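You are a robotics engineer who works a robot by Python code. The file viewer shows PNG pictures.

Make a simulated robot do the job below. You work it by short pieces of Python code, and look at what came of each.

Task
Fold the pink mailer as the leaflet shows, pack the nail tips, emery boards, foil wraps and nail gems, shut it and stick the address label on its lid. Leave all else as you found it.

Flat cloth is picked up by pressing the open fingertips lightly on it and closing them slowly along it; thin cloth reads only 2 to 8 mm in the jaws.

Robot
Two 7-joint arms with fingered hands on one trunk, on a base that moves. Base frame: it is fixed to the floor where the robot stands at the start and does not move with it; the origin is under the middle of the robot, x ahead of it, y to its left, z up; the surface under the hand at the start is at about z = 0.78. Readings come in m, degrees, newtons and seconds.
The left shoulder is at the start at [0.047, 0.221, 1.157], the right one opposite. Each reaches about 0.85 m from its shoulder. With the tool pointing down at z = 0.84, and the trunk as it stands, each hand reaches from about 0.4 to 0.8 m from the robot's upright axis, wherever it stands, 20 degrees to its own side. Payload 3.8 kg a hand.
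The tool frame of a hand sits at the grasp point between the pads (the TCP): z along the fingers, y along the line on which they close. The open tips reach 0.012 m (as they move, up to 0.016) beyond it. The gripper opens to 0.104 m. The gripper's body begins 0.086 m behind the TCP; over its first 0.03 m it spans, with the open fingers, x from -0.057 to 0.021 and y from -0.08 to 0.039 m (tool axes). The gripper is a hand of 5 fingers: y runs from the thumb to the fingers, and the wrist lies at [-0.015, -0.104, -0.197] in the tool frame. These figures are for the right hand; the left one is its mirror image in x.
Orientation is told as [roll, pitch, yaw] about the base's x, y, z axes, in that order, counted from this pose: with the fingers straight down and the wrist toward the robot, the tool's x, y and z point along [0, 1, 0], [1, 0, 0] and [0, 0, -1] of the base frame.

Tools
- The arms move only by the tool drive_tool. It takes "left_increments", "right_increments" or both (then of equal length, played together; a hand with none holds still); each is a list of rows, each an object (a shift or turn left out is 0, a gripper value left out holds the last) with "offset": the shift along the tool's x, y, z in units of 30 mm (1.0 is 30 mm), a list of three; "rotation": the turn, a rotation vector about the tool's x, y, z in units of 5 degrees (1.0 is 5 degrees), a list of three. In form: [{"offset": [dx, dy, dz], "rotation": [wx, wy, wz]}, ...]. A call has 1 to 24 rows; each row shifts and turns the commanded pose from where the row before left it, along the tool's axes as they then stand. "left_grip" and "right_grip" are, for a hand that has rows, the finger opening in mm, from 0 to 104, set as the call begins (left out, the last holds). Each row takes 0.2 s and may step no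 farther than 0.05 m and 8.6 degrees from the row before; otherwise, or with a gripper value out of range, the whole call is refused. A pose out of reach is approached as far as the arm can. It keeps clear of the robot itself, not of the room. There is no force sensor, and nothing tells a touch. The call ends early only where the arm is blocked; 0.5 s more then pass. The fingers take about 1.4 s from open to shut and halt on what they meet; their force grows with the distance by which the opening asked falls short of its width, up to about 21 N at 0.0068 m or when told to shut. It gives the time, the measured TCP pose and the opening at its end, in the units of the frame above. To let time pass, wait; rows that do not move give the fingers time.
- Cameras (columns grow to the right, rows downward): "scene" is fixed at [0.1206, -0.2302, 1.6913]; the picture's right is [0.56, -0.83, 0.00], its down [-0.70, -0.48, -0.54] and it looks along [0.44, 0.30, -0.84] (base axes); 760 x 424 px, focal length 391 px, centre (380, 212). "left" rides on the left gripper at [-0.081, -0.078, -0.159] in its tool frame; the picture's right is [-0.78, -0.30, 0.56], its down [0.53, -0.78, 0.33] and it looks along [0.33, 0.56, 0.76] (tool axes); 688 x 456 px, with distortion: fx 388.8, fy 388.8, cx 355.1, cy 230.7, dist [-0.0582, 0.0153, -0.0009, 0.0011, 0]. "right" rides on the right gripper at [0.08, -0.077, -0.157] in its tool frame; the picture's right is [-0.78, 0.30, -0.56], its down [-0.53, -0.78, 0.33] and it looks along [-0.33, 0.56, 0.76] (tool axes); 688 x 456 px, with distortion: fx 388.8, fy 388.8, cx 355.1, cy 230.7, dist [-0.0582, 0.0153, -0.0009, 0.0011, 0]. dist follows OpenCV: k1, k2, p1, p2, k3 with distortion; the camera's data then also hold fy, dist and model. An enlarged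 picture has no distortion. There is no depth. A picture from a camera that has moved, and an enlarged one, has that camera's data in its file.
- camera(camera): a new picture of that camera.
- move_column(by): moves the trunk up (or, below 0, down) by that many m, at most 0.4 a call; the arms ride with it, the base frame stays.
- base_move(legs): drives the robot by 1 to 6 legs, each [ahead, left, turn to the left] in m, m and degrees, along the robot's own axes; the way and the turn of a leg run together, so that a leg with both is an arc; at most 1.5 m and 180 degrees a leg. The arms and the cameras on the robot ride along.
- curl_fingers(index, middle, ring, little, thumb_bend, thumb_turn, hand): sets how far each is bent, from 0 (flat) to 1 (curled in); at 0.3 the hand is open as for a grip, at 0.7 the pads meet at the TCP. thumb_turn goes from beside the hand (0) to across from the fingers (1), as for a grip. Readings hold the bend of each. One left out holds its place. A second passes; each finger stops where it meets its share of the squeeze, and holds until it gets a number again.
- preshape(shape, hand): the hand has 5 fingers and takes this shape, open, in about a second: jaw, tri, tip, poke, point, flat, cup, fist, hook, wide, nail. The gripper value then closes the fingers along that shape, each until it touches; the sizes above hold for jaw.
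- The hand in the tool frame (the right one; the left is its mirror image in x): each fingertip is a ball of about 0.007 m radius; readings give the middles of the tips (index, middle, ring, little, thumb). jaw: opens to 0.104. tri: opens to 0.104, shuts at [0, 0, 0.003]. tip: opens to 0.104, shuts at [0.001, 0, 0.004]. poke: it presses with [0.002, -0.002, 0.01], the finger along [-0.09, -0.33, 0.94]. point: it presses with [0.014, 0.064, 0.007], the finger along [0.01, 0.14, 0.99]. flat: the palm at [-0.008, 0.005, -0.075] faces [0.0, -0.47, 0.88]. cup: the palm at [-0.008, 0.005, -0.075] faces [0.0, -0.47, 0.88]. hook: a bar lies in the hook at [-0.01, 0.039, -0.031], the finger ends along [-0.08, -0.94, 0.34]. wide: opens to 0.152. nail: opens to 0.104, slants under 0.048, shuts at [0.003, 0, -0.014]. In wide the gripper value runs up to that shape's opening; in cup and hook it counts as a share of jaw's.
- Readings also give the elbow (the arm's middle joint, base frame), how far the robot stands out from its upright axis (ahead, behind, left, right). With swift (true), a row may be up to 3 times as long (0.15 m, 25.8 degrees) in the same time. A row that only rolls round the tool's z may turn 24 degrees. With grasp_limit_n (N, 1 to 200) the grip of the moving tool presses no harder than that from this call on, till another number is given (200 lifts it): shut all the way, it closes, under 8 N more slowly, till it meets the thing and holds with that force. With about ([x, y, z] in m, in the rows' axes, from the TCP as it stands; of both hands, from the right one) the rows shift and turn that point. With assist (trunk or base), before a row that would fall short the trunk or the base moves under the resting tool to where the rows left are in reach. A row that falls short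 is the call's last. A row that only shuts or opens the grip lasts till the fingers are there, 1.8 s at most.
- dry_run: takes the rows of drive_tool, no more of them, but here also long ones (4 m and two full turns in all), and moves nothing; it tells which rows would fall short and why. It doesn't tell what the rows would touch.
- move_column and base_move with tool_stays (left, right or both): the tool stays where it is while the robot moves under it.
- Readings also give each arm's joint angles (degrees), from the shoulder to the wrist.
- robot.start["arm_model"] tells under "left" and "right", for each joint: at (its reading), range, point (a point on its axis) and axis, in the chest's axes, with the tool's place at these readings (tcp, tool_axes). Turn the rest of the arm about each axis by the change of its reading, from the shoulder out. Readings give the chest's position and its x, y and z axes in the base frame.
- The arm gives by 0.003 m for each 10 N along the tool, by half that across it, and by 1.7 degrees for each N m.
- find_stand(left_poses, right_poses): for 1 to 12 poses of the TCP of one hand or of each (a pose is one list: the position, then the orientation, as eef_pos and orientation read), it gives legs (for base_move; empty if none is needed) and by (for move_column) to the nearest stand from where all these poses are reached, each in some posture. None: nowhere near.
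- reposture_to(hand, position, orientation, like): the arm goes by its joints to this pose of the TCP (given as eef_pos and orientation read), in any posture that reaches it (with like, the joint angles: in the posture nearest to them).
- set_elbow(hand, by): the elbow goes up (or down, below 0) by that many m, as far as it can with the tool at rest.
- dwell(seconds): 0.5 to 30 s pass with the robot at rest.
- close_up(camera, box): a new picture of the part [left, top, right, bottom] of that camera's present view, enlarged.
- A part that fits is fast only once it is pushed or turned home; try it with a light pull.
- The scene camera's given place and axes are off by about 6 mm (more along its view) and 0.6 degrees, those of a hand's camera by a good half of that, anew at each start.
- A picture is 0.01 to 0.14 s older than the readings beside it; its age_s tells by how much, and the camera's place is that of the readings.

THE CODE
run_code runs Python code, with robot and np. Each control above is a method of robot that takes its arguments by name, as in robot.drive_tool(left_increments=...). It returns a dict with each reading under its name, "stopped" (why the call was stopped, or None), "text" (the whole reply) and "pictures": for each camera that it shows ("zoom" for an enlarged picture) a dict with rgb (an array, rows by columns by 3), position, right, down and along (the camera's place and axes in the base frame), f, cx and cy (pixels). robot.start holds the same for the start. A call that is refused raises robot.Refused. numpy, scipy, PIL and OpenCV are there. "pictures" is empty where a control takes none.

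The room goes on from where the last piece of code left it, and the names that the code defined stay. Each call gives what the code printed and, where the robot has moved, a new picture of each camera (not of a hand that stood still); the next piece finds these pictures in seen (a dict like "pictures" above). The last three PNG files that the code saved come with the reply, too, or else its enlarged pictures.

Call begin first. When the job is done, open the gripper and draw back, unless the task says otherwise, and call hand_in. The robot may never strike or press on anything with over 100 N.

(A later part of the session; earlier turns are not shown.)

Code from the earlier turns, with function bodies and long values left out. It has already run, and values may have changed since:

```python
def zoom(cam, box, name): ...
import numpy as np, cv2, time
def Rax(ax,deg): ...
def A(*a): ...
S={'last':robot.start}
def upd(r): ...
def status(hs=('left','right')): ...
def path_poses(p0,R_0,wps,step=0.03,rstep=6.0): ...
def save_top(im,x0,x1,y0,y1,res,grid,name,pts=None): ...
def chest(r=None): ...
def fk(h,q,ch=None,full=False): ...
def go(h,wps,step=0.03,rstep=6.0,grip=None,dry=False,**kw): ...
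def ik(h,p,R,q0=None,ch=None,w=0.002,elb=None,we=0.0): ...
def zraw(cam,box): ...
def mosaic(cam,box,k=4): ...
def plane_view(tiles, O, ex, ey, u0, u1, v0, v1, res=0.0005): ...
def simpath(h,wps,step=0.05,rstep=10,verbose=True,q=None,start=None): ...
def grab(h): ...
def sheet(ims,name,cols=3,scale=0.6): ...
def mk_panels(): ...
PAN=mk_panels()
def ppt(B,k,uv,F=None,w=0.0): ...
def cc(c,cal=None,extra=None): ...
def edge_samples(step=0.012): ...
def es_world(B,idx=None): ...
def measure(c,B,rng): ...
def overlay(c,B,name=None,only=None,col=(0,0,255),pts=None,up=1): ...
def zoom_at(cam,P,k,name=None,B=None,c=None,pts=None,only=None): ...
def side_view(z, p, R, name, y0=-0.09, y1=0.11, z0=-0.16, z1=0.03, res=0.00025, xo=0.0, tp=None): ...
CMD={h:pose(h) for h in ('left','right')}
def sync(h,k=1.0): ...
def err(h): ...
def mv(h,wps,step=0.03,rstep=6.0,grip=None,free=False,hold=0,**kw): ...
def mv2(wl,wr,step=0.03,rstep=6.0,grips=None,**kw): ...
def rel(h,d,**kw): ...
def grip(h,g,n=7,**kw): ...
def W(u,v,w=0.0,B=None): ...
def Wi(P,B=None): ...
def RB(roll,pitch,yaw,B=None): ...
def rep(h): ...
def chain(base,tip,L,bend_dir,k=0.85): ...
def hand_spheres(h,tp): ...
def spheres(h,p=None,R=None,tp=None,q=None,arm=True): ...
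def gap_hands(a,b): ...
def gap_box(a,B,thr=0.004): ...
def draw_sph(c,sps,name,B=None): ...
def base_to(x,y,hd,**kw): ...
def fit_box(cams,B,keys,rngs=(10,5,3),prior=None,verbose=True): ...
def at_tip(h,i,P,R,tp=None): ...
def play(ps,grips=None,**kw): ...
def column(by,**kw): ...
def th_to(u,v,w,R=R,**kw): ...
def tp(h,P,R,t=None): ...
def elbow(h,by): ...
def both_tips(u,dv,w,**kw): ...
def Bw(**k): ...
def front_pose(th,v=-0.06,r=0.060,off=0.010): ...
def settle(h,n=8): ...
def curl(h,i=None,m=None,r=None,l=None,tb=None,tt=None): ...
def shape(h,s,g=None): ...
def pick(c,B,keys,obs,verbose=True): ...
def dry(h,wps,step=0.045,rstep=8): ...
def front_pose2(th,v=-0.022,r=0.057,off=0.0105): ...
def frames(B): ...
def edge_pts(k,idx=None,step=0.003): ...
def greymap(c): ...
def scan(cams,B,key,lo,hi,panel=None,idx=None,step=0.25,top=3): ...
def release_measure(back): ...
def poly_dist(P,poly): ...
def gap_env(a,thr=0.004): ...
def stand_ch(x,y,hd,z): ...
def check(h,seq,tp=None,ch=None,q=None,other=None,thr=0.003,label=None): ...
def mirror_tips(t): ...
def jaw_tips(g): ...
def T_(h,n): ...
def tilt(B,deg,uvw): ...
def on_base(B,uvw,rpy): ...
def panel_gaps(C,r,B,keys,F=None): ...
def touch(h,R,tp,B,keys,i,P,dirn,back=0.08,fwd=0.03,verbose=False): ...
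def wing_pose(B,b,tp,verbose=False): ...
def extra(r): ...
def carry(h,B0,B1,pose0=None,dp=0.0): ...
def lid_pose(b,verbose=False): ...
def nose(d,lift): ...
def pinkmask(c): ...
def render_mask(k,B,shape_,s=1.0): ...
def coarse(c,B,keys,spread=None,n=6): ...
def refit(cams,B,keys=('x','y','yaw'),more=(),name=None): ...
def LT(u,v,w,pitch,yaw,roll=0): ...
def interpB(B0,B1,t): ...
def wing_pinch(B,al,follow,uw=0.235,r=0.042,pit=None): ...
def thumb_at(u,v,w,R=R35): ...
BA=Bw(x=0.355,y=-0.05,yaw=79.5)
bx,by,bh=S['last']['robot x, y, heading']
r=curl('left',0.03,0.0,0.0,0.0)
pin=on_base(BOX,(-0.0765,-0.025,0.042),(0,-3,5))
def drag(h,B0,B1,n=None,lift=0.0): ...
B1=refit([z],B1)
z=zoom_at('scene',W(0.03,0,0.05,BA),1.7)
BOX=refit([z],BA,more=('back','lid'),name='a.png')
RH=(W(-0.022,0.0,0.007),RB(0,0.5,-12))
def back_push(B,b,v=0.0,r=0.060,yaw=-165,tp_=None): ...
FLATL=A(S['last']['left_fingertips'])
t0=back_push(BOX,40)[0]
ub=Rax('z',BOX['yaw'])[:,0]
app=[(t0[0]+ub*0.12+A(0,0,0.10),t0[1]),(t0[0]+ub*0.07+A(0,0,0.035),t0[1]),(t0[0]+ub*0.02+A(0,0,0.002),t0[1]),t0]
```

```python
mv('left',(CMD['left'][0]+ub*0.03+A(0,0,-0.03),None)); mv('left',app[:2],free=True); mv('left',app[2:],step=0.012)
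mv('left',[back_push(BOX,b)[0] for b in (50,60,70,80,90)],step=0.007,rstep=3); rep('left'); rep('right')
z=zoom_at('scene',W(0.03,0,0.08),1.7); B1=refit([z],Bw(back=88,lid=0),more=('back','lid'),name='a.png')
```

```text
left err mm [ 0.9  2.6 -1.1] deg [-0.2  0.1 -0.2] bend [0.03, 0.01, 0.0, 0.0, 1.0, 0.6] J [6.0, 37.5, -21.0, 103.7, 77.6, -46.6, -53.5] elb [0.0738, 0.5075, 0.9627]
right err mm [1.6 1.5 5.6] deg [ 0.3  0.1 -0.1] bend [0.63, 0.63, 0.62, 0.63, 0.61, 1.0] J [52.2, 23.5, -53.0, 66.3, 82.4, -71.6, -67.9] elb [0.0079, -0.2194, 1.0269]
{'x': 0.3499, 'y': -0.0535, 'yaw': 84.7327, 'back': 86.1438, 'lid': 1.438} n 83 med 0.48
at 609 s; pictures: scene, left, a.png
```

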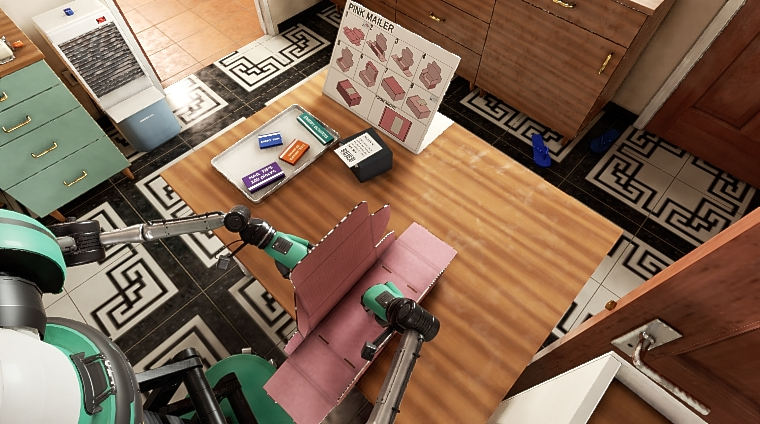

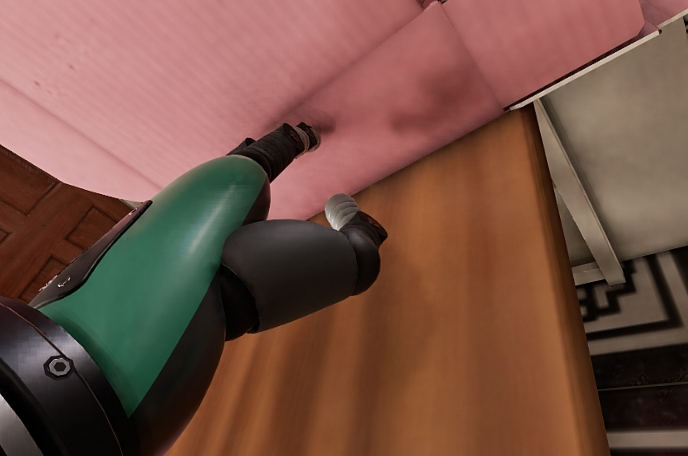

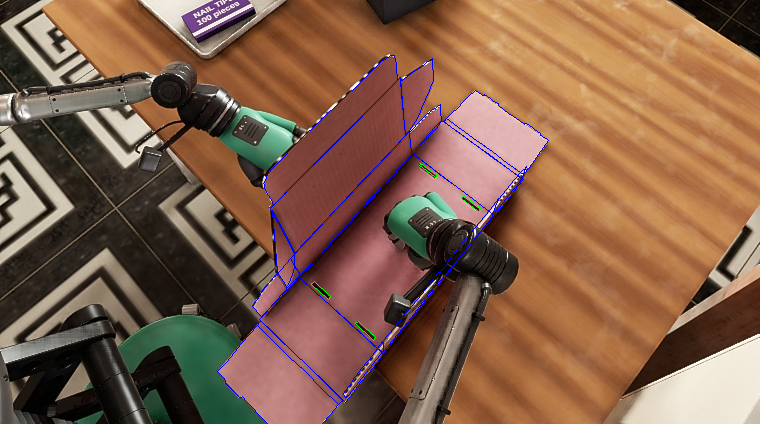

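```python
def meas_back(guess,name=None):
    z=zoom_at('scene',W(0.03,0,0.1),1.7); B=refit([z],Bw(back=guess,lid=1),keys=('back',),more=('x','y','yaw','lid'),name=name)
    a=scan([z],B,'back',guess-15,guess+15,panel='bearR',idx=[2,3,4]); return B
mv('left',[back_push(BOX,b)[0] for b in (100,112)],step=0.007,rstep=3); 
B1=meas_back(109,'a.png')
upd(robot.dwell(seconds=12)); B1=meas_back(109)
mv('left',[back_push(BOX,b)[0] for b in (100,90,78,70)],step=0.007,rstep=3); upd(robot.dwell(seconds=2))
B1=meas_back(86,'b.png')
```

```text
{'back': 110.6353, 'x': 0.3494, 'y': -0.0538, 'yaw': 84.4768, 'lid': -3.6216} n 86 med 0.66
back [(np.float64(108.2), np.float32(0.37)), (np.float64(112.2), np.float32(0.2)), (np.float64(120.2), np.float32(-0.0))]
{'back': 109.0698, 'x': 0.3489, 'y': -0.0542, 'yaw': 84.7235, 'lid': -3.3051} n 68 med 0.32
back [(np.float64(107.2), np.float32(0.62)), (np.float64(119.8), np.float32(0.0)), (np.float64(116.2), np.float32(-0.0))]
{'back': 74.213, 'x': 0.3495, 'y': -0.0542, 'yaw': 84.8707, 'lid': 1.9599} n 85 med 0.44
back [(np.float64(75.8), np.float32(0.39))]
at 627 s; pictures: scene, left, a.png, b.png
```

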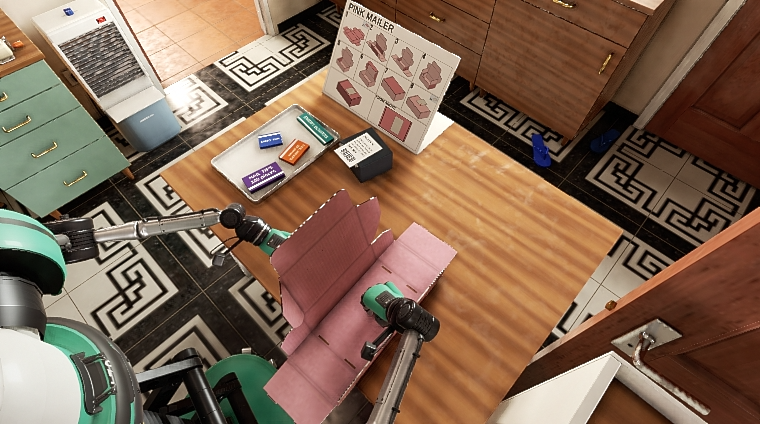

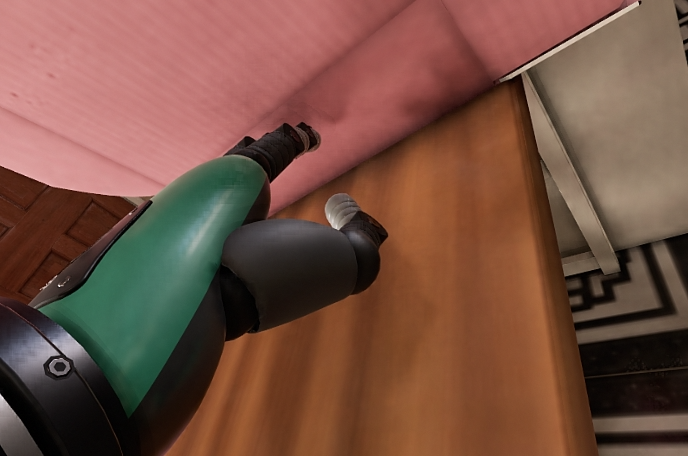

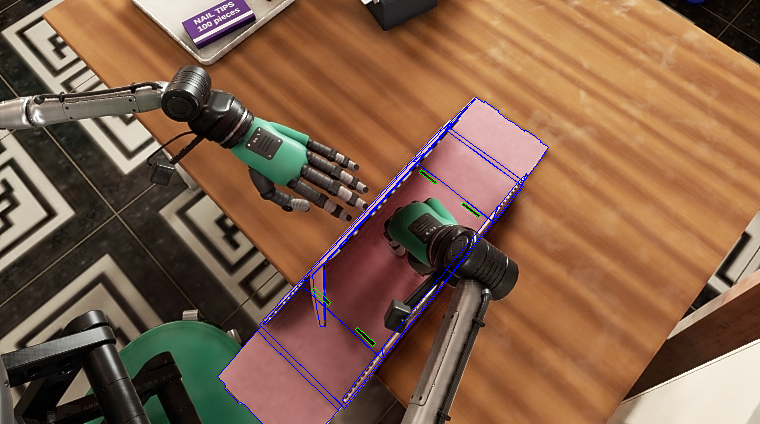

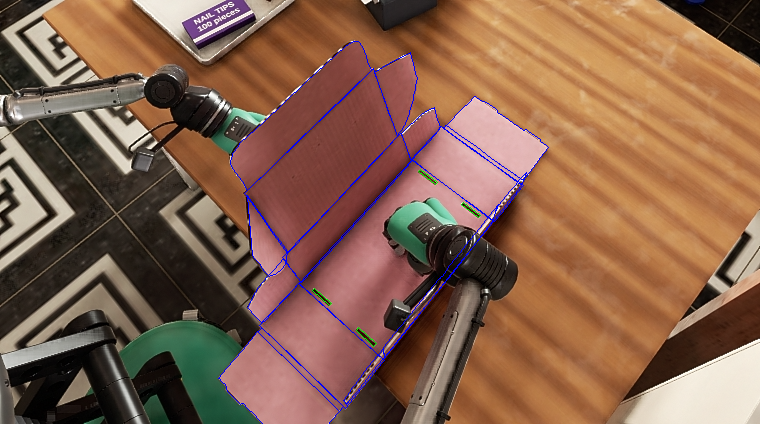

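```python
mv('left',[back_push(BOX,b)[0] for b in (80,90,100,112)],step=0.007,rstep=3); upd(robot.dwell(seconds=12)); B1=meas_back(109)
mv('left',[back_push(BOX,b)[0] for b in (100,90,78,70)],step=0.007,rstep=3); upd(robot.dwell(seconds=2))
B1=meas_back(83,'b.png')
```

```text
{'back': 108.794, 'x': 0.3488, 'y': -0.054, 'yaw': 84.8037, 'lid': -2.348} n 65 med 0.66
back [(np.float64(108.0), np.float32(0.54)), (np.float64(116.5), np.float32(0.03))]
{'back': 79.8784, 'x': 0.3494, 'y': -0.0539, 'yaw': 84.8605, 'lid': 2.3925} n 77 med 0.34
back [(np.float64(82.0), np.float32(0.36)), (np.float64(69.2), np.float32(0.01))]
at 645 s; pictures: scene, b.png
```

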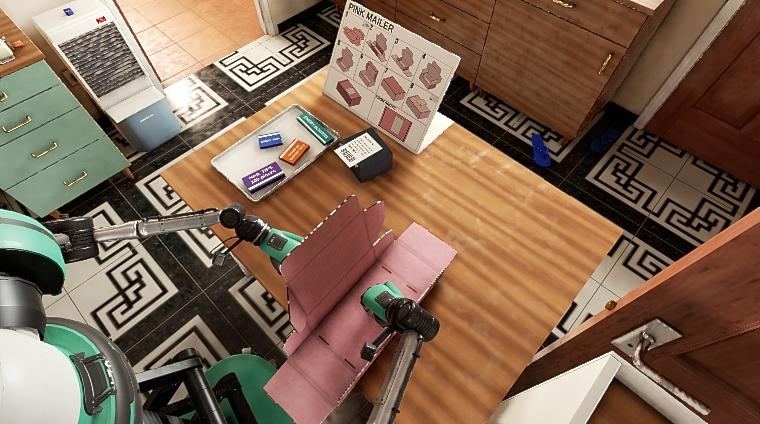

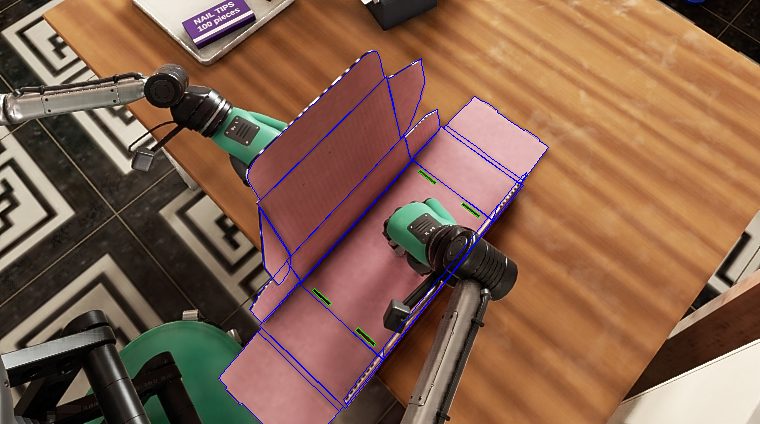

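```python
print(gap_box(spheres('right'),Bw(back=114.5,lid=0),0.02))
mv('left',[back_push(BOX,b)[0] for b in (80,90,100,110,118)],step=0.007,rstep=3); upd(robot.dwell(seconds=12)); B1=meas_back(114)
mv('left',[back_push(BOX,b)[0] for b in (100,90,78,70)],step=0.007,rstep=3); upd(robot.dwell(seconds=2))
B1=meas_back(88,'b.png')
```

```text
['base:index3(in) -0', 'front:thumb1(in) 13', 'back:middle1(in) 19', 'lid:index1(in) 8']
{'back': 111.548, 'x': 0.3488, 'y': -0.0546, 'yaw': 85.0144, 'lid': 0.1607} n 86 med 0.37
back [(np.float64(112.2), np.float32(0.18)), (np.float64(118.8), np.float32(0.04)), (np.float64(123.0), np.float32(0.04))]
{'back': 72.405, 'x': 0.3492, 'y': -0.0544, 'yaw': 84.948, 'lid': 1.6393} n 89 med 0.47
back [(np.float64(74.0), np.float32(0.38))]
at 664 s; pictures: scene, b.png
```

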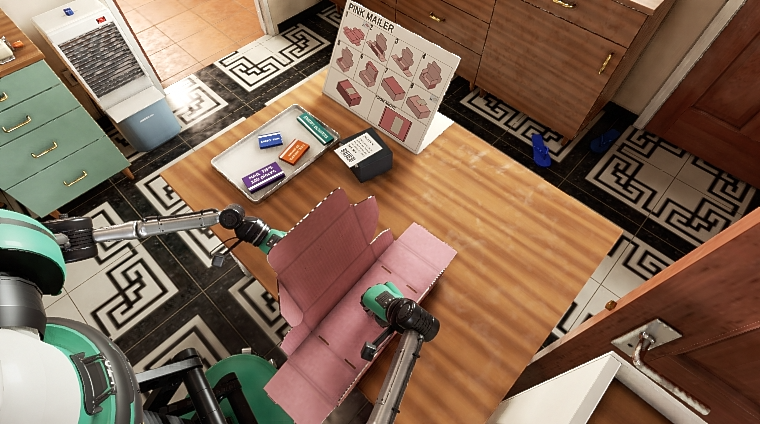

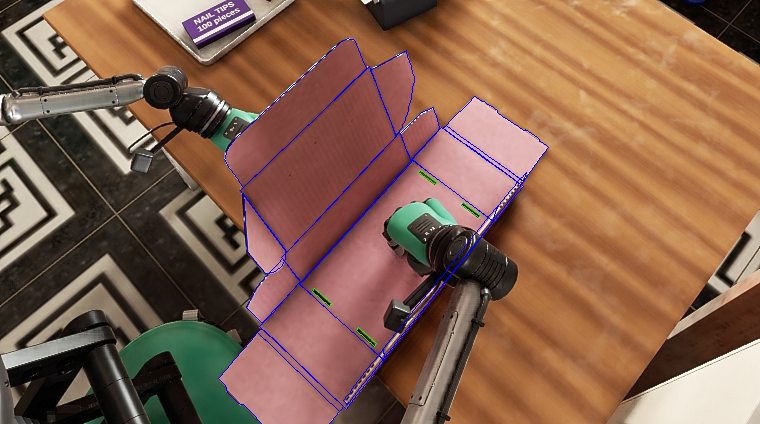

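```python
def quick_back(guess=80):
    c=grab('scene'); B=coarse(c,Bw(back=guess,lid=1.5),['back']); return round(B['back'],1)
for i in range(5):
    upd(robot.dwell(seconds=0.57)); print(S['last']['time_s'],quick_back())
mv('left',[back_push(BOX,b)[0] for b in (60,50)],step=0.005,rstep=3)
for i in range(5):
    upd(robot.dwell(seconds=0.57)); print(S['last']['time_s'],quick_back())
```

```text
664.8 74.2
665.4 74.2
666.0 74.2
666.6 74.2
667.2 74.2
669.4 74.2
670.0 74.2
670.6 74.2
671.2 74.2
671.8 74.2
at 672 s; pictures: scene, left
```

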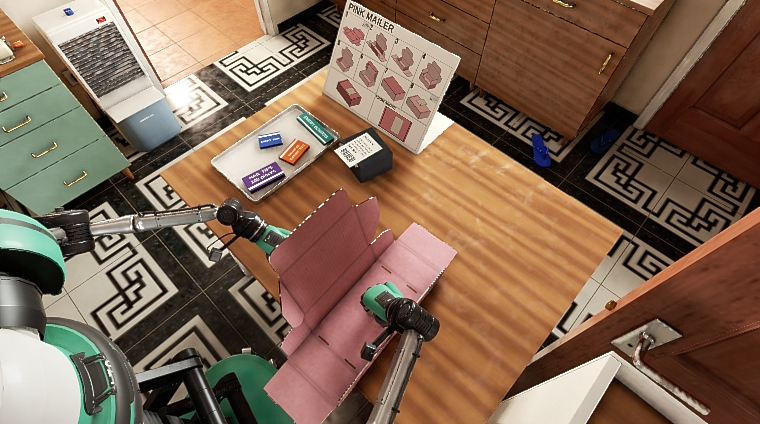

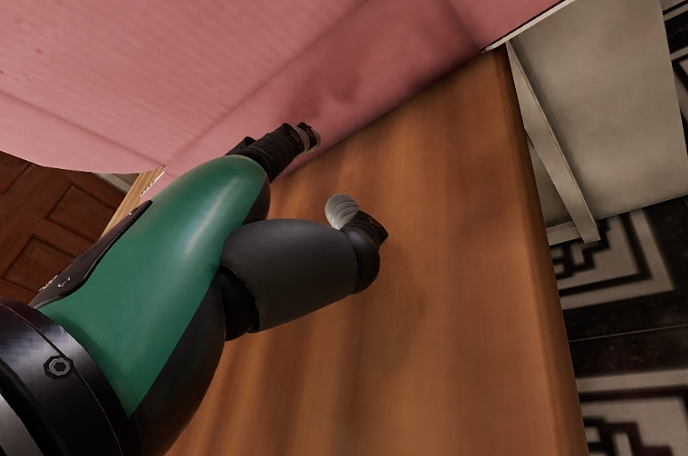

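```python
def back_seq(bs,step=0.002):
    mv('left',[back_push(BOX,b)[0] for b in bs],step=step,rstep=1.5)
back_seq((65,78),0.006); back_seq((88,98),0.003); print('held',quick_back(94))
for b in (92,86,80,74,68):
    back_seq((b,),0.001); print(b,quick_back(b))
```

```text
held 106.6
92 97.0
86 87.2
80 87.2
74 87.2
68 86.9
at 684 s; pictures: scene, left
```

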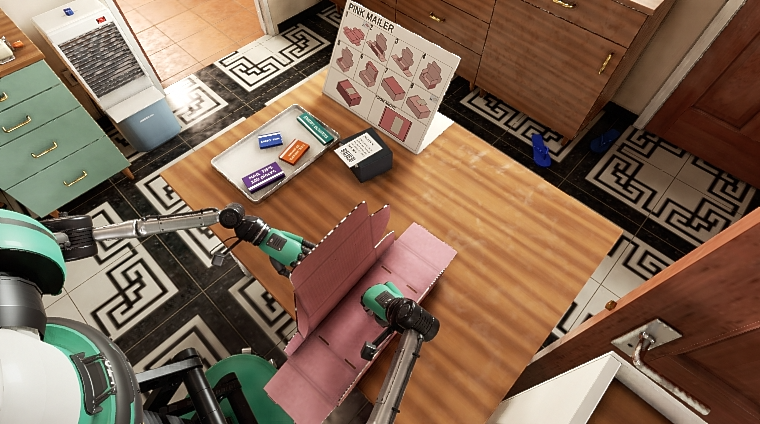

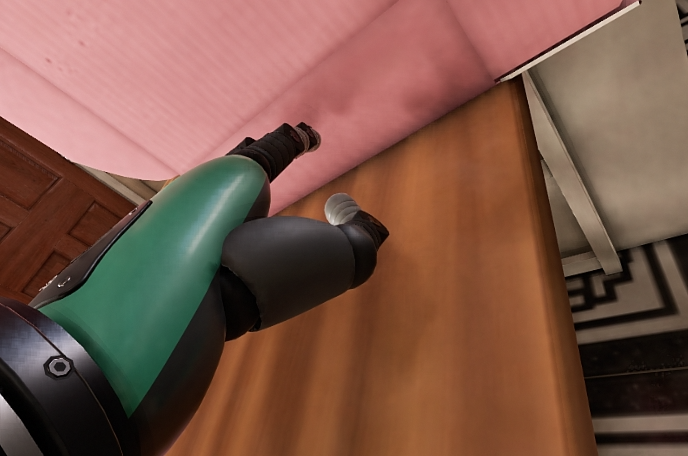

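```python
back_seq((80,90,100,110),0.006); back_seq((118,123),0.003); upd(robot.dwell(seconds=5)); B1=meas_back(116,'a.png')
back_seq((112,100),0.003); back_seq((92,84),0.001); back_seq((76,),0.002); upd(robot.dwell(seconds=1))
B1=meas_back(90,'b.png')
```

```text
{'back': 115.4209, 'x': 0.3487, 'y': -0.0552, 'yaw': 85.0946, 'lid': 0.4773} n 87 med 0.28
back [(np.float64(115.8), np.float32(0.21)), (np.float64(123.8), np.float32(0.02)), (np.float64(108.8), np.float32(-0.02))]
{'back': 74.9508, 'x': 0.3491, 'y': -0.0545, 'yaw': 84.9551, 'lid': 1.3575} n 83 med 0.46
back [(np.float64(76.0), np.float32(0.38))]
at 702 s; pictures: scene, left, a.png, b.png
```

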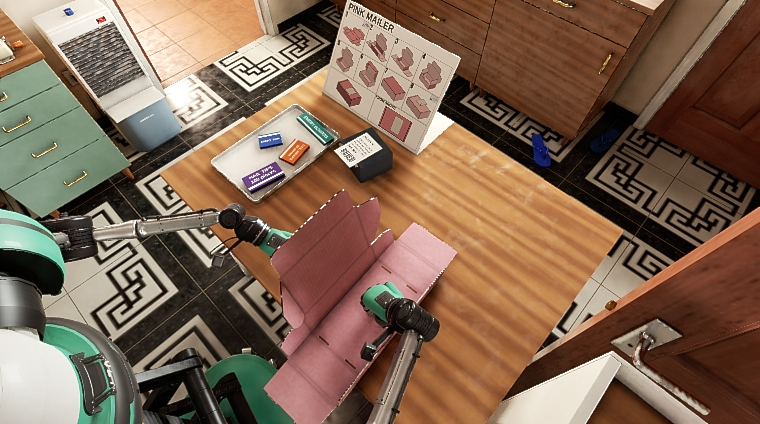

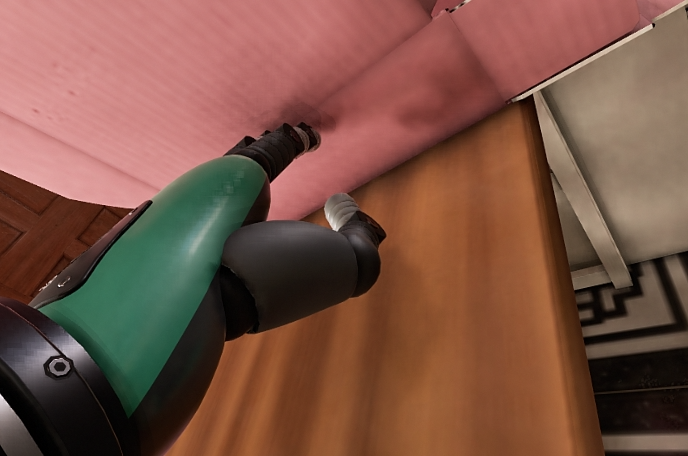

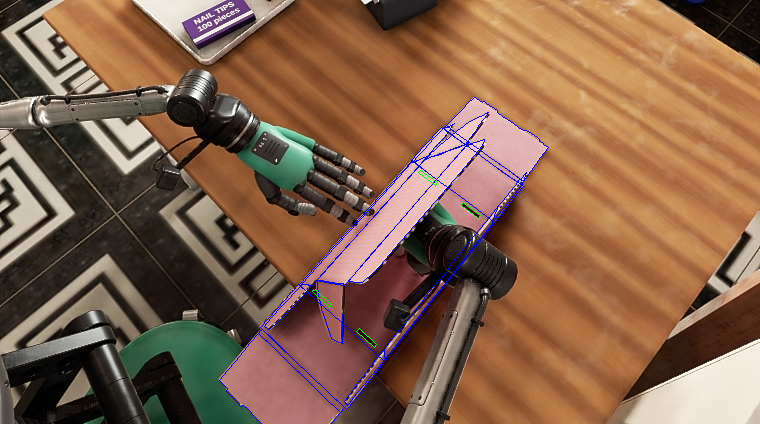

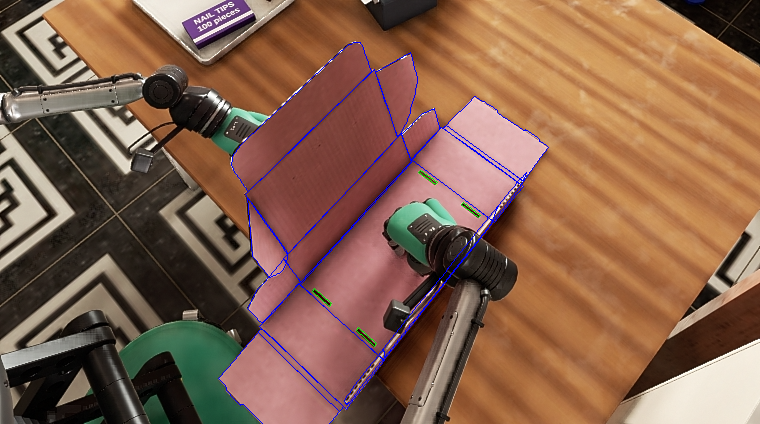

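```python
def ang_back(guess):
    z=zoom_at('scene',ppt(Bw(back=guess),'bearR',[(0.12,-0.17)])[0],5)
    return scan([z],BOX,'back',max(55,guess-25),guess+25,panel='bearR',idx=[2,3,4],top=1)
BOX.update(x=0.3491,y=-0.0545,yaw=84.95)
for b in (68,60):
    back_seq((b,),0.002); print(b,end=' '); ang_back(76)
for b in (76,84,90,84,76,96,90,84,76,104,96,90,84,76):
    back_seq((b,),0.002); print(b,end=' '); ang_back(max(b,80))
```

```text
68 back [(np.float64(71.8), np.float32(0.46))]
60 back [(np.float64(65.2), np.float32(0.43))]
76 back [(np.float64(79.8), np.float32(0.5))]
84 back [(np.float64(82.8), np.float32(0.5))]
90 back [(np.float64(87.5), np.float32(0.51))]
84 back [(np.float64(87.8), np.float32(0.52))]
76 back [(np.float64(87.8), np.float32(0.52))]
96 back [(np.float64(94.5), np.float32(0.51))]
90 back [(np.float64(89.2), np.float32(0.52))]
84 back [(np.float64(87.8), np.float32(0.52))]
76 back [(np.float64(87.8), np.float32(0.52))]
104 back [(np.float64(101.5), np.float32(0.38))]
96 back [(np.float64(94.5), np.float32(0.51))]
90 back [(np.float64(89.2), np.float32(0.52))]
84 back [(np.float64(84.2), np.float32(0.5))]
76 back [(np.float64(79.2), np.float32(0.49))]
at 727 s; pictures: scene, left, 775_zoom.png, 778_zoom.png, 781_zoom.png
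```

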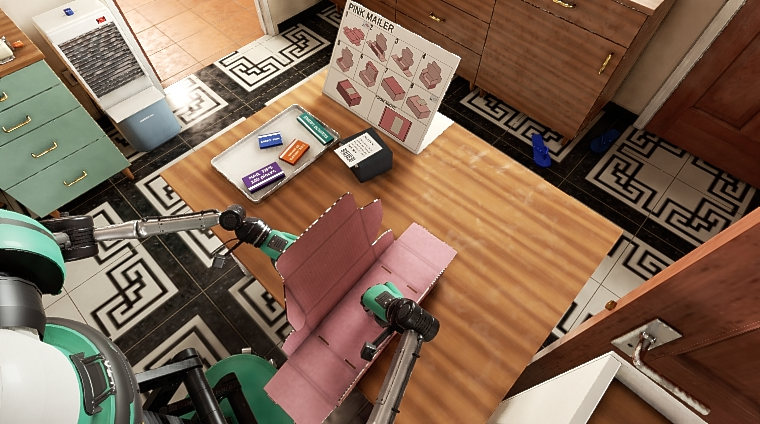

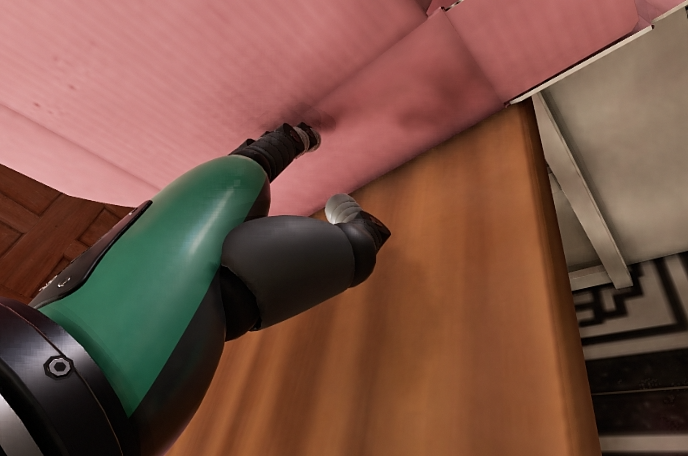

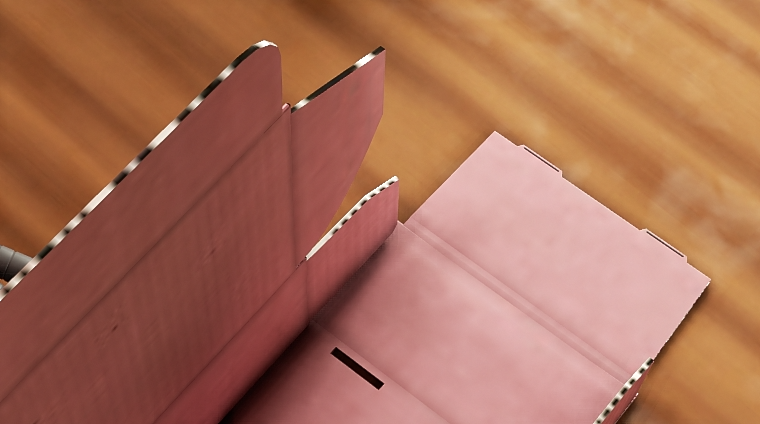

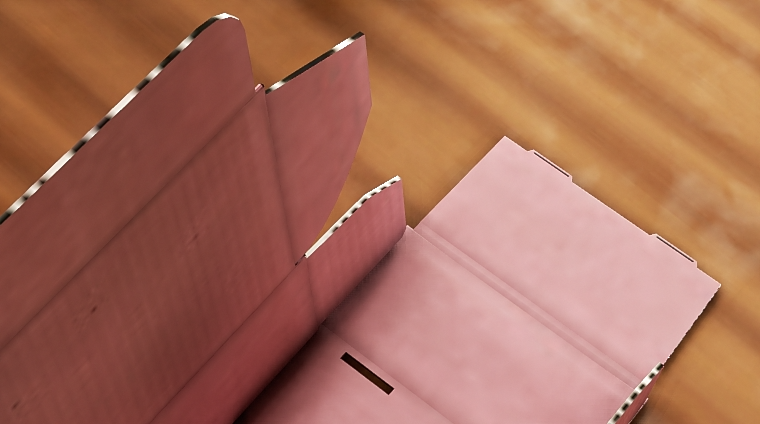

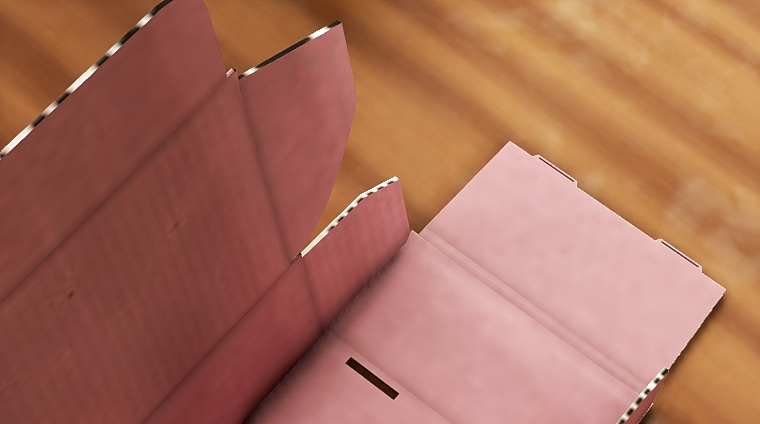

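```python
import time
status()
print(BOX)
print(PAN)
```

```text
left [0.3318, 0.1341, 0.7901] [0.3, -21.5, -80.2] open 0.0483 fingers J [4.7, 40.6, -21.2, 104.4, 81.8, -43.7, -55.7] elb [0.0755, 0.5209, 0.9713]
right [0.3481, -0.0732, 0.7938] [0.2, 0.2, 72.6] open 0.021 jaw J [52.2, 23.5, -53.0, 66.4, 82.3, -71.5, -67.7] elb [0.0098, -0.2202, 1.0256]
t 727.3 stopped None base [-0.1215, 0.1646, -19.7] chest [-0.1263, 0.1641, 1.205]
{'x': 0.3491, 'y': -0.0545, 'z': 0.7835, 'yaw': 84.95, 'scale': np.float64(1.0023729707538986), 'front': 88.5, 'back': 45.62107429040648, 'lid': 0.2693361860396237, 'tuck': 0, 'fearL': 0.0, 'bearL': 0.0, 'dustL': 47.657612142037664, 'sideL': 0.0, 'innerL': 0.0, 'fearR': 0.0, 'bearR': 0.0, 'dustR': 0.0, 'sideR': 0.0, 'innerR': 0.0, 'spineL': 0.0, 'spineR': 0.0, 'roll': 0, 'pitch': 0}
{'base': {'par': None, 'pts': [(-0.076, -0.12), (-0.076, 0.12), (0.076, 0.12), (0.076, -0.12)]}, 'front': {'par': 'base', 'h': ((-0.076, 0), (0, 1)), 'pts': [(-0.076, 0.117), (-0.148, 0.117), (-0.148, 0.0105), (-0.1405, 0.0075), (-0.1375, 0), (-0.1405, -0.0075), (-0.148, -0.0105), (-0.148, -0.117), (-0.076, -0.117)], 'free': [1, 6]}, 'back': {'par': 'base', 'h': ((0.076, 0), (0, -1)), 'pts': [(0.076, 0.117), (0.148, 0.117), (0.148, -0.117), (0.076, -0.117)], 'free': []}, 'lid': {'par': 'back', 'h': ((0.148, 0), (0, -1)), 'pts': [(0.148, 0.109), (0.296, 0.109), (0.296, -0.109), (0.148, -0.109)], 'free': []}, 'tuck': {'par': 'lid', 'h': ((0.296, 0), (0, -1)), 'pts': [(0.296, 0.104), (0.34, 0.104), (0.35, 0.1025), (0.358, 0.095), (0.362, 0.082), (0.362, -0.082), (0.358, -0.095), (0.35, -0.1025), (0.34, -0.104), (0.296, -0.104)], 'free': [0, 4, 8]}, 'fearL': {'par': 'front', 'h': ((0, 0.117), (1, 0)), 'pts': [(-0.079, 0.117), (-0.079, 0.184), (-0.083, 0.188), (-0.1305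, 0.188), (-0.143, 0.164), (-0.146, 0.117)], 'free': [2, 3, 4]}, 'bearL': {'par': 'back', 'h': ((0, 0.117), (1, 0)), 'pts': [(0.079, 0.117), (0.079, 0.184), (0.083, 0.188), (0.1305, 0.188), (0.143, 0.164), (0.146, 0.117)], 'free': [2, 3, 4]}, 'dustL': {'par': 'lid', 'h': ((0, 0.109), (1, 0)), 'pts': [(0.15, 0.109), (0.152, 0.12), (0.158, 0.131), (0.17, 0.143), (0.19, 0.158), (0.2135, 0.172), (0.267, 0.172), (0.289, 0.109)], 'free': [5, 6]}, 'sideL': {'par': 'base', 'h': ((0, 0.12), (1, 0)), 'pts': [(-0.077, 0.12), (-0.077, 0.192), (0.077, 0.192), (0.077, 0.12)], 'free': []}, 'spineL': {'par': 'sideL', 'h': ((0, 0.192), (1, 0)), 'pts': [(-0.073, 0.192), (-0.073, 0.199), (0.073, 0.199), (0.073, 0.192)], 'free': []}, 'innerL': {'par': 'spineL', 'h': ((0, 0.199), (1, 0)), 'pts': [(-0.073, 0.199), (-0.07, 0.269), (-0.055, 0.269), (-0.053, 0.272), (-0.027, 0.272), (-0.025, 0.269), (0.025, 0.269), (0.027, 0.272), (0.053, 0.272), (0.055, 0.269), (0.07, 0.269), (0.073, 0.199)], 'free': [0, 1, 5, 9, 10]}, 'fearR': {'par': 'front', 'h': ((0, -0.117), (-1, 0)), 'pts': [(-0.079, -0.117), (-0.079, -0.184), (-0.083, -0.188), (-0.1305, -0.188), (-0.143, -0.164), (-0.146, -0.117)], 'free': [2, 3, 4]}, 'bearR': {'par': 'back', 'h': ((0, -0.117), (-1, 0)), 'pts': [(0.079, -0.117), (0.079, -0.184), (0.083, -0.188), (0.1305, -0.188), (0.143, -0.164), (0.146, -0.117)], 'free': [2, 3, 4]}, 'dustR': {'par': 'lid', 'h': ((0, -0.109), (-1, 0)), 'pts': [(0.15, -0.109), (0.152, -0.12), (0.158, -0.131), (0.17, -0.143), (0.19, -0.158), (0.2135, -0.172), (0.267, -0.172), (0.289, -0.109)], 'free': [5, 6]}, 'sideR': {'par': 'base', 'h': ((0, -0.12), (-1, 0)), 'pts': [(-0.077, -0.12), (-0.077, -0.192), (0.077, -0.192), (0.077, -0.12)], 'free': []}, 'spineR': {'par': 'sideR', 'h': ((0, -0.192), (-1, 0)),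 'pts': [(-0.073, -0.192), (-0.073, -0.199), (0.073, -0.199), (0.073, -0.192)], 'free': []}, 'innerR': {'par': 'spineR', 'h': ((0, -0.199), (-1, 0)), 'pts': [(-0.073, -0.199), (-0.07, -0.269), (-0.055, -0.269), (-0.053, -0.272), (-0.027, -0.272), (-0.025, -0.269), (0.025, -0.269), (0.027, -0.272), (0.053, -0.272), (0.055, -0.269), (0.07, -0.269), (0.073, -0.199)], 'free': [0, 1, 5, 9, 10]}}
at 727 s; pictures: none, as the robot has not moved
```

```python
from PIL import Image
c=grab('scene'); Image.fromarray(c['rgb']).resize((1520,848),Image.LANCZOS).save('s.png')
c=grab('left'); Image.fromarray(c['rgb']).save('l.png')
c=grab('right'); Image.fromarray(c['rgb']).save('r.png')
```

```text
at 727 s; pictures: s.png, l.png, r.png
```

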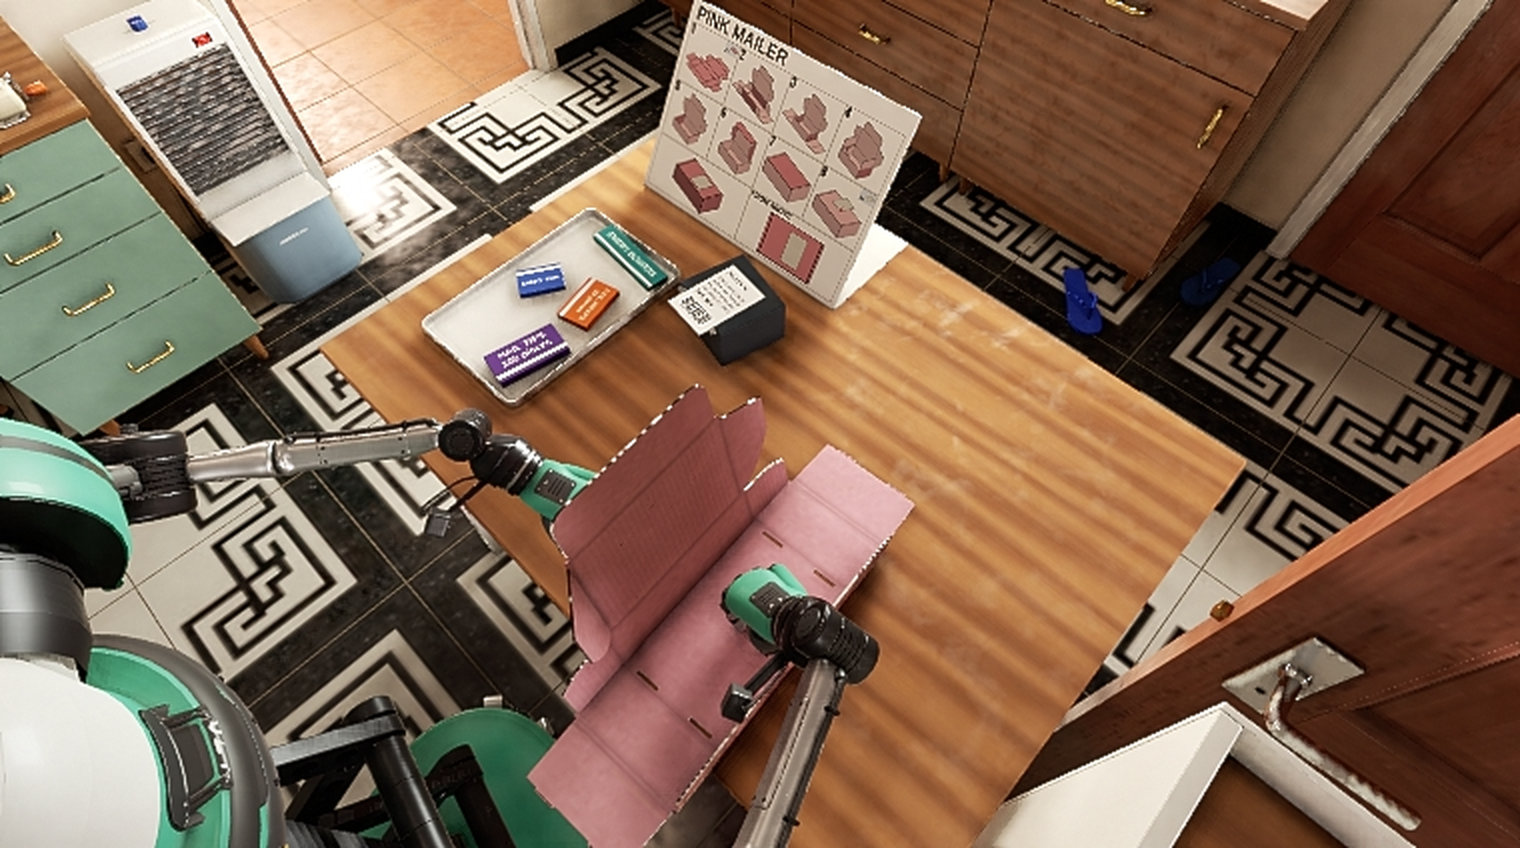

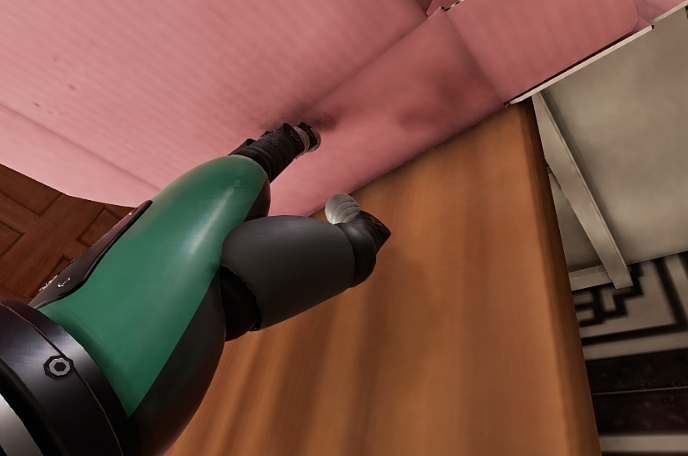

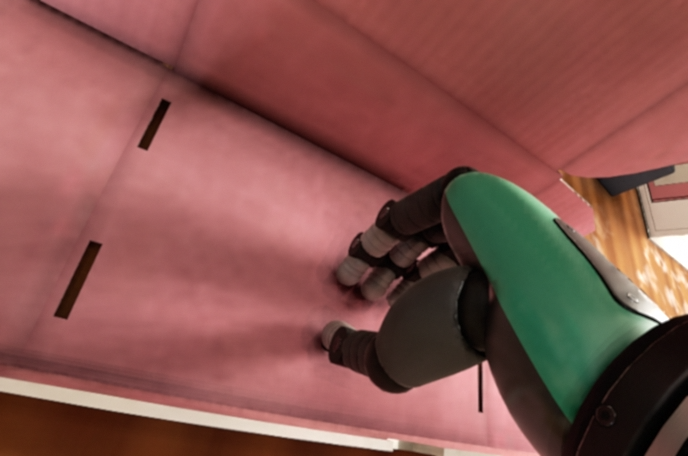

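```python
z=zoom('scene',[315,0,465,155],'leaf.png')
```

```text
at 727 s; pictures: leaf.png
```

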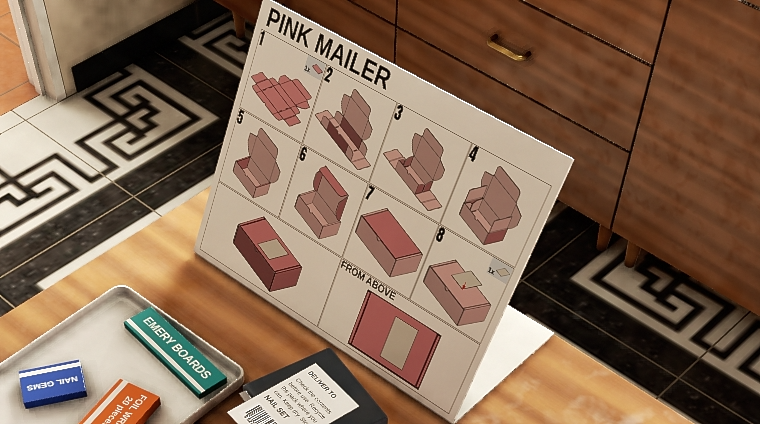

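```python
back_seq((84,92,96)); print(ang_back(92))
back_seq((90,84,76),0.002); a=ang_back(85)
rel('left',Rax('z',BOX['yaw'])@A(0.03,0,0.0),step=0.006); a=ang_back(85); BOX['back']=a
z=zoom_at('scene',W(0.05,0.05,0.08),2.2,'z.png',BOX)
status()
```

```text
back [(np.float64(94.0), np.float32(0.52))]
94.0
back [(np.float64(79.0), np.float32(0.49))]
back [(np.float64(75.5), np.float32(0.48))]
left [0.3338, 0.1654, 0.7852] [-0.1, -20.2, -80.0] open 0.0484 fingers J [1.8, 43.8, -18.0, 104.3, 86.2, -45.0, -59.0] elb [0.0642, 0.5374, 0.9819]
right [0.3498, -0.0736, 0.7952] [0.4, 0.3, 72.6] open 0.021 jaw J [52.2, 23.6, -53.0, 66.5, 82.4, -71.6, -67.8] elb [0.0079, -0.2193, 1.0266]
t 734.7 stopped None base [-0.1215, 0.1645, -19.7] chest [-0.1256, 0.1648, 1.2043]
at 735 s; pictures: scene, left, z.png
```

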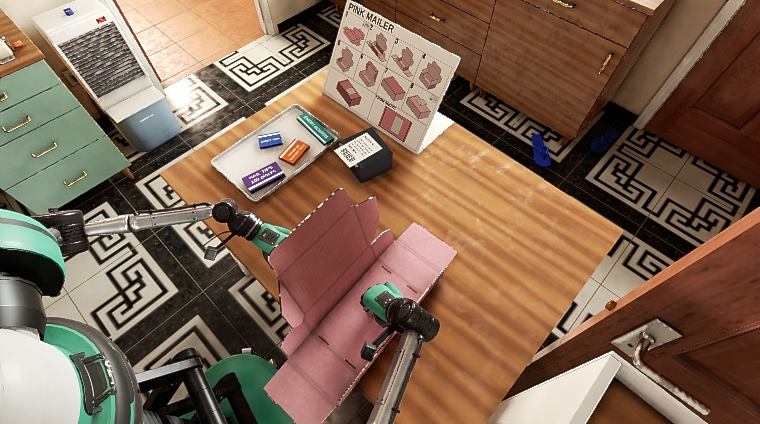

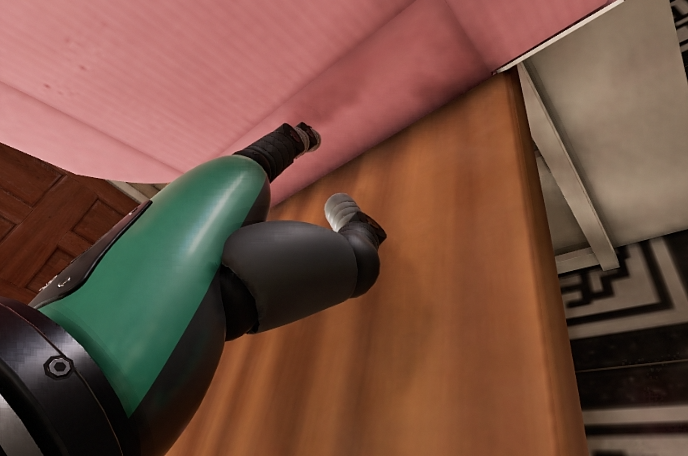

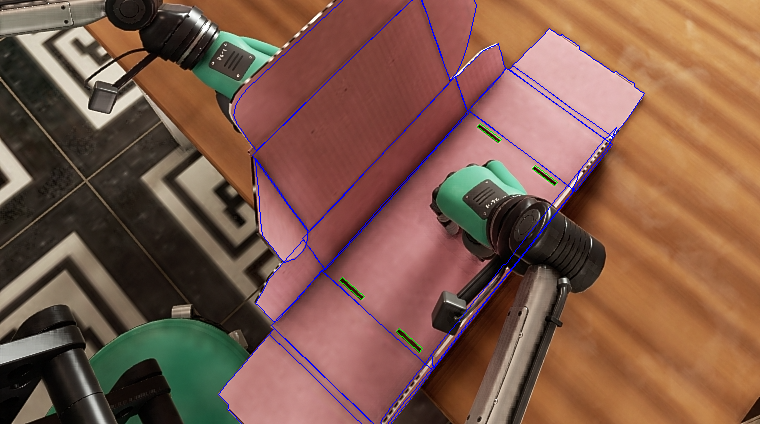

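```python
import io, contextlib
def quiet(f,*a,**k):
    with contextlib.redirect_stdout(io.StringIO()): return f(*a,**k)
def trial(top,hold,downs):
    out=[]
    back_seq([b for b in (76,84,92,100,108) if b<top]+[top],0.003)
    out.append(('top',top,quiet(ang_back,top)))
    if hold: upd(robot.dwell(seconds=hold)); out.append(('held',quiet(ang_back,top)))
    for b in downs:
        back_seq([b],0.002); out.append((b,quiet(ang_back,max(b,80))))
    upd(robot.dwell(seconds=3)); out.append(('rest',quiet(ang_back,80)))
    print(out)
trial(90,0,(86,82,78,72))
trial(96,10,(90,86,82,78,72))
status()
```

```text
[('top', 90, 91.0), (86, 86.75), (82, 86.0), (78, 86.0), (72, 86.0), ('rest', 86.0)]
[('top', 96, 94.25), ('held', 95.0), (90, 89.0), (86, 86.75), (82, 82.75), (78, 80.75), (72, 80.75), ('rest', 80.75)]
left [0.3326, 0.1411, 0.7827] [0.1, -20.1, -80.0] open 0.0485 fingers J [4.9, 41.3, -21.6, 103.7, 81.7, -44.1, -55.5] elb [0.0751, 0.5262, 0.9753]
right [0.3486, -0.0758, 0.7942] [0.3, 0.3, 72.6] open 0.0204 jaw J [52.2, 23.6, -53.0, 66.5, 82.3, -71.6, -67.7] elb [0.0065, -0.2187, 1.0254]
t 767.1 stopped None base [-0.1215, 0.1645, -19.7] chest [-0.126, 0.1652, 1.2051]
at 767 s; pictures: scene, left, 834_zoom.png, 837_zoom.png, 840_zoom.png
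```

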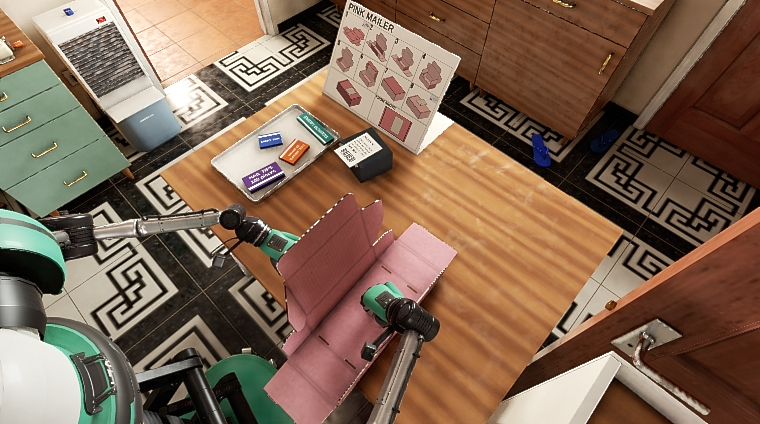

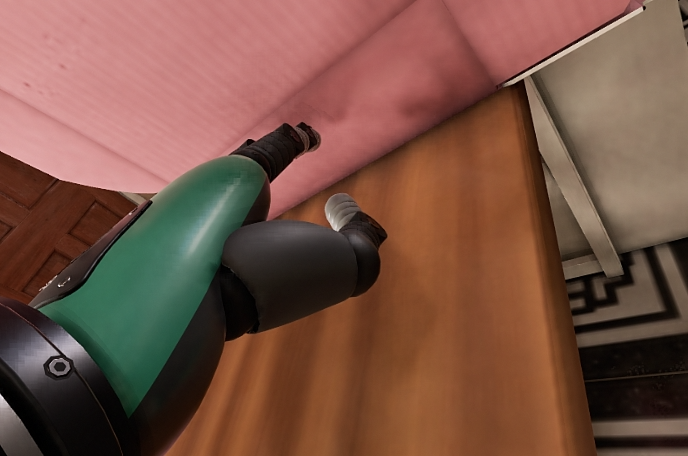

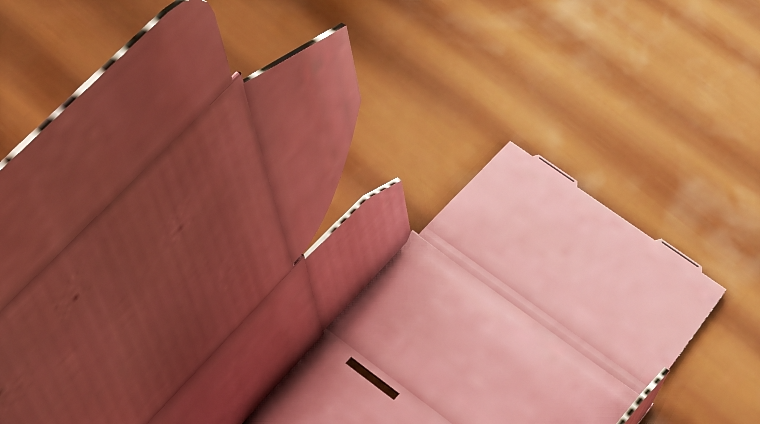

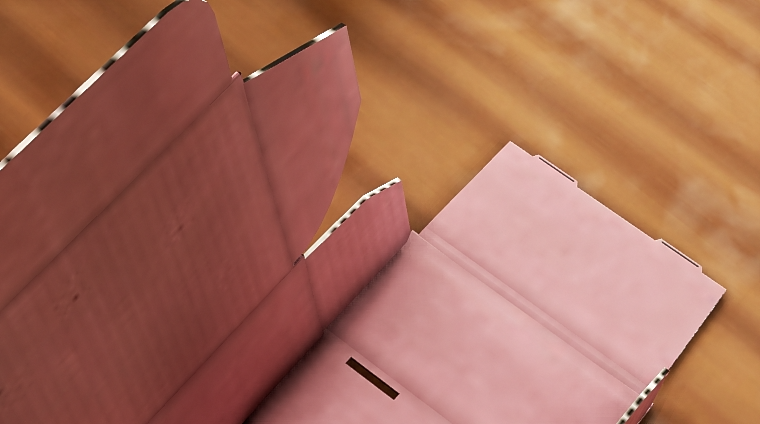

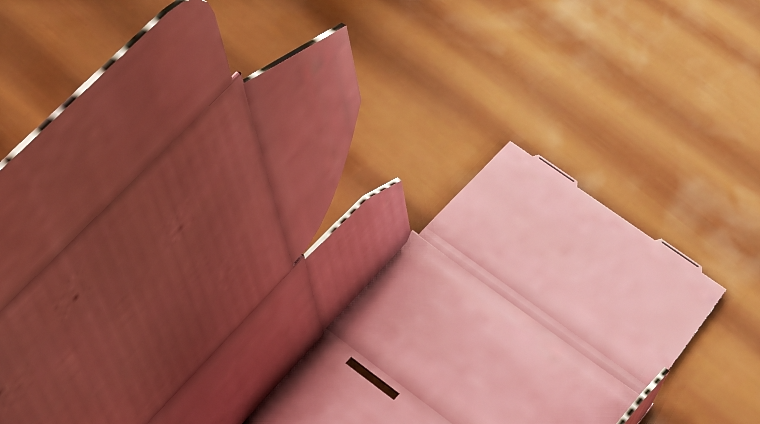

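```python
def trial2(top,hold,step):
    out=[]
    back_seq([b for b in (76,84,92,100,108) if b<top]+[top],0.003)
    out.append(('top',top,quiet(ang_back,top)))
    if hold: upd(robot.dwell(seconds=hold))
    mv('left',[back_push(BOX,b)[0] for b in ((72,) if step>0.01 else (84,72))],step=step,rstep=8 if step>0.01 else 1.5)
    upd(robot.dwell(seconds=1)); out.append(('rest',quiet(ang_back,80)))
    print(step,hold,out)
trial2(96,0,0.04)
trial2(90,0,0.04)
trial2(90,10,0.002)
trial2(90,0,0.002)
c=grab('scene'); Image.fromarray(c['rgb']).save('s.png')
```

```text
0.04 0 [('top', 96, 93.25), ('rest', 85.0)]
0.04 0 [('top', 90, 87.75), ('rest', 85.75)]
0.002 10 [('top', 90, 87.75), ('rest', 74.5)]
0.002 0 [('top', 90, 88.5), ('rest', 73.75)]
at 797 s; pictures: scene, left, s.png
```

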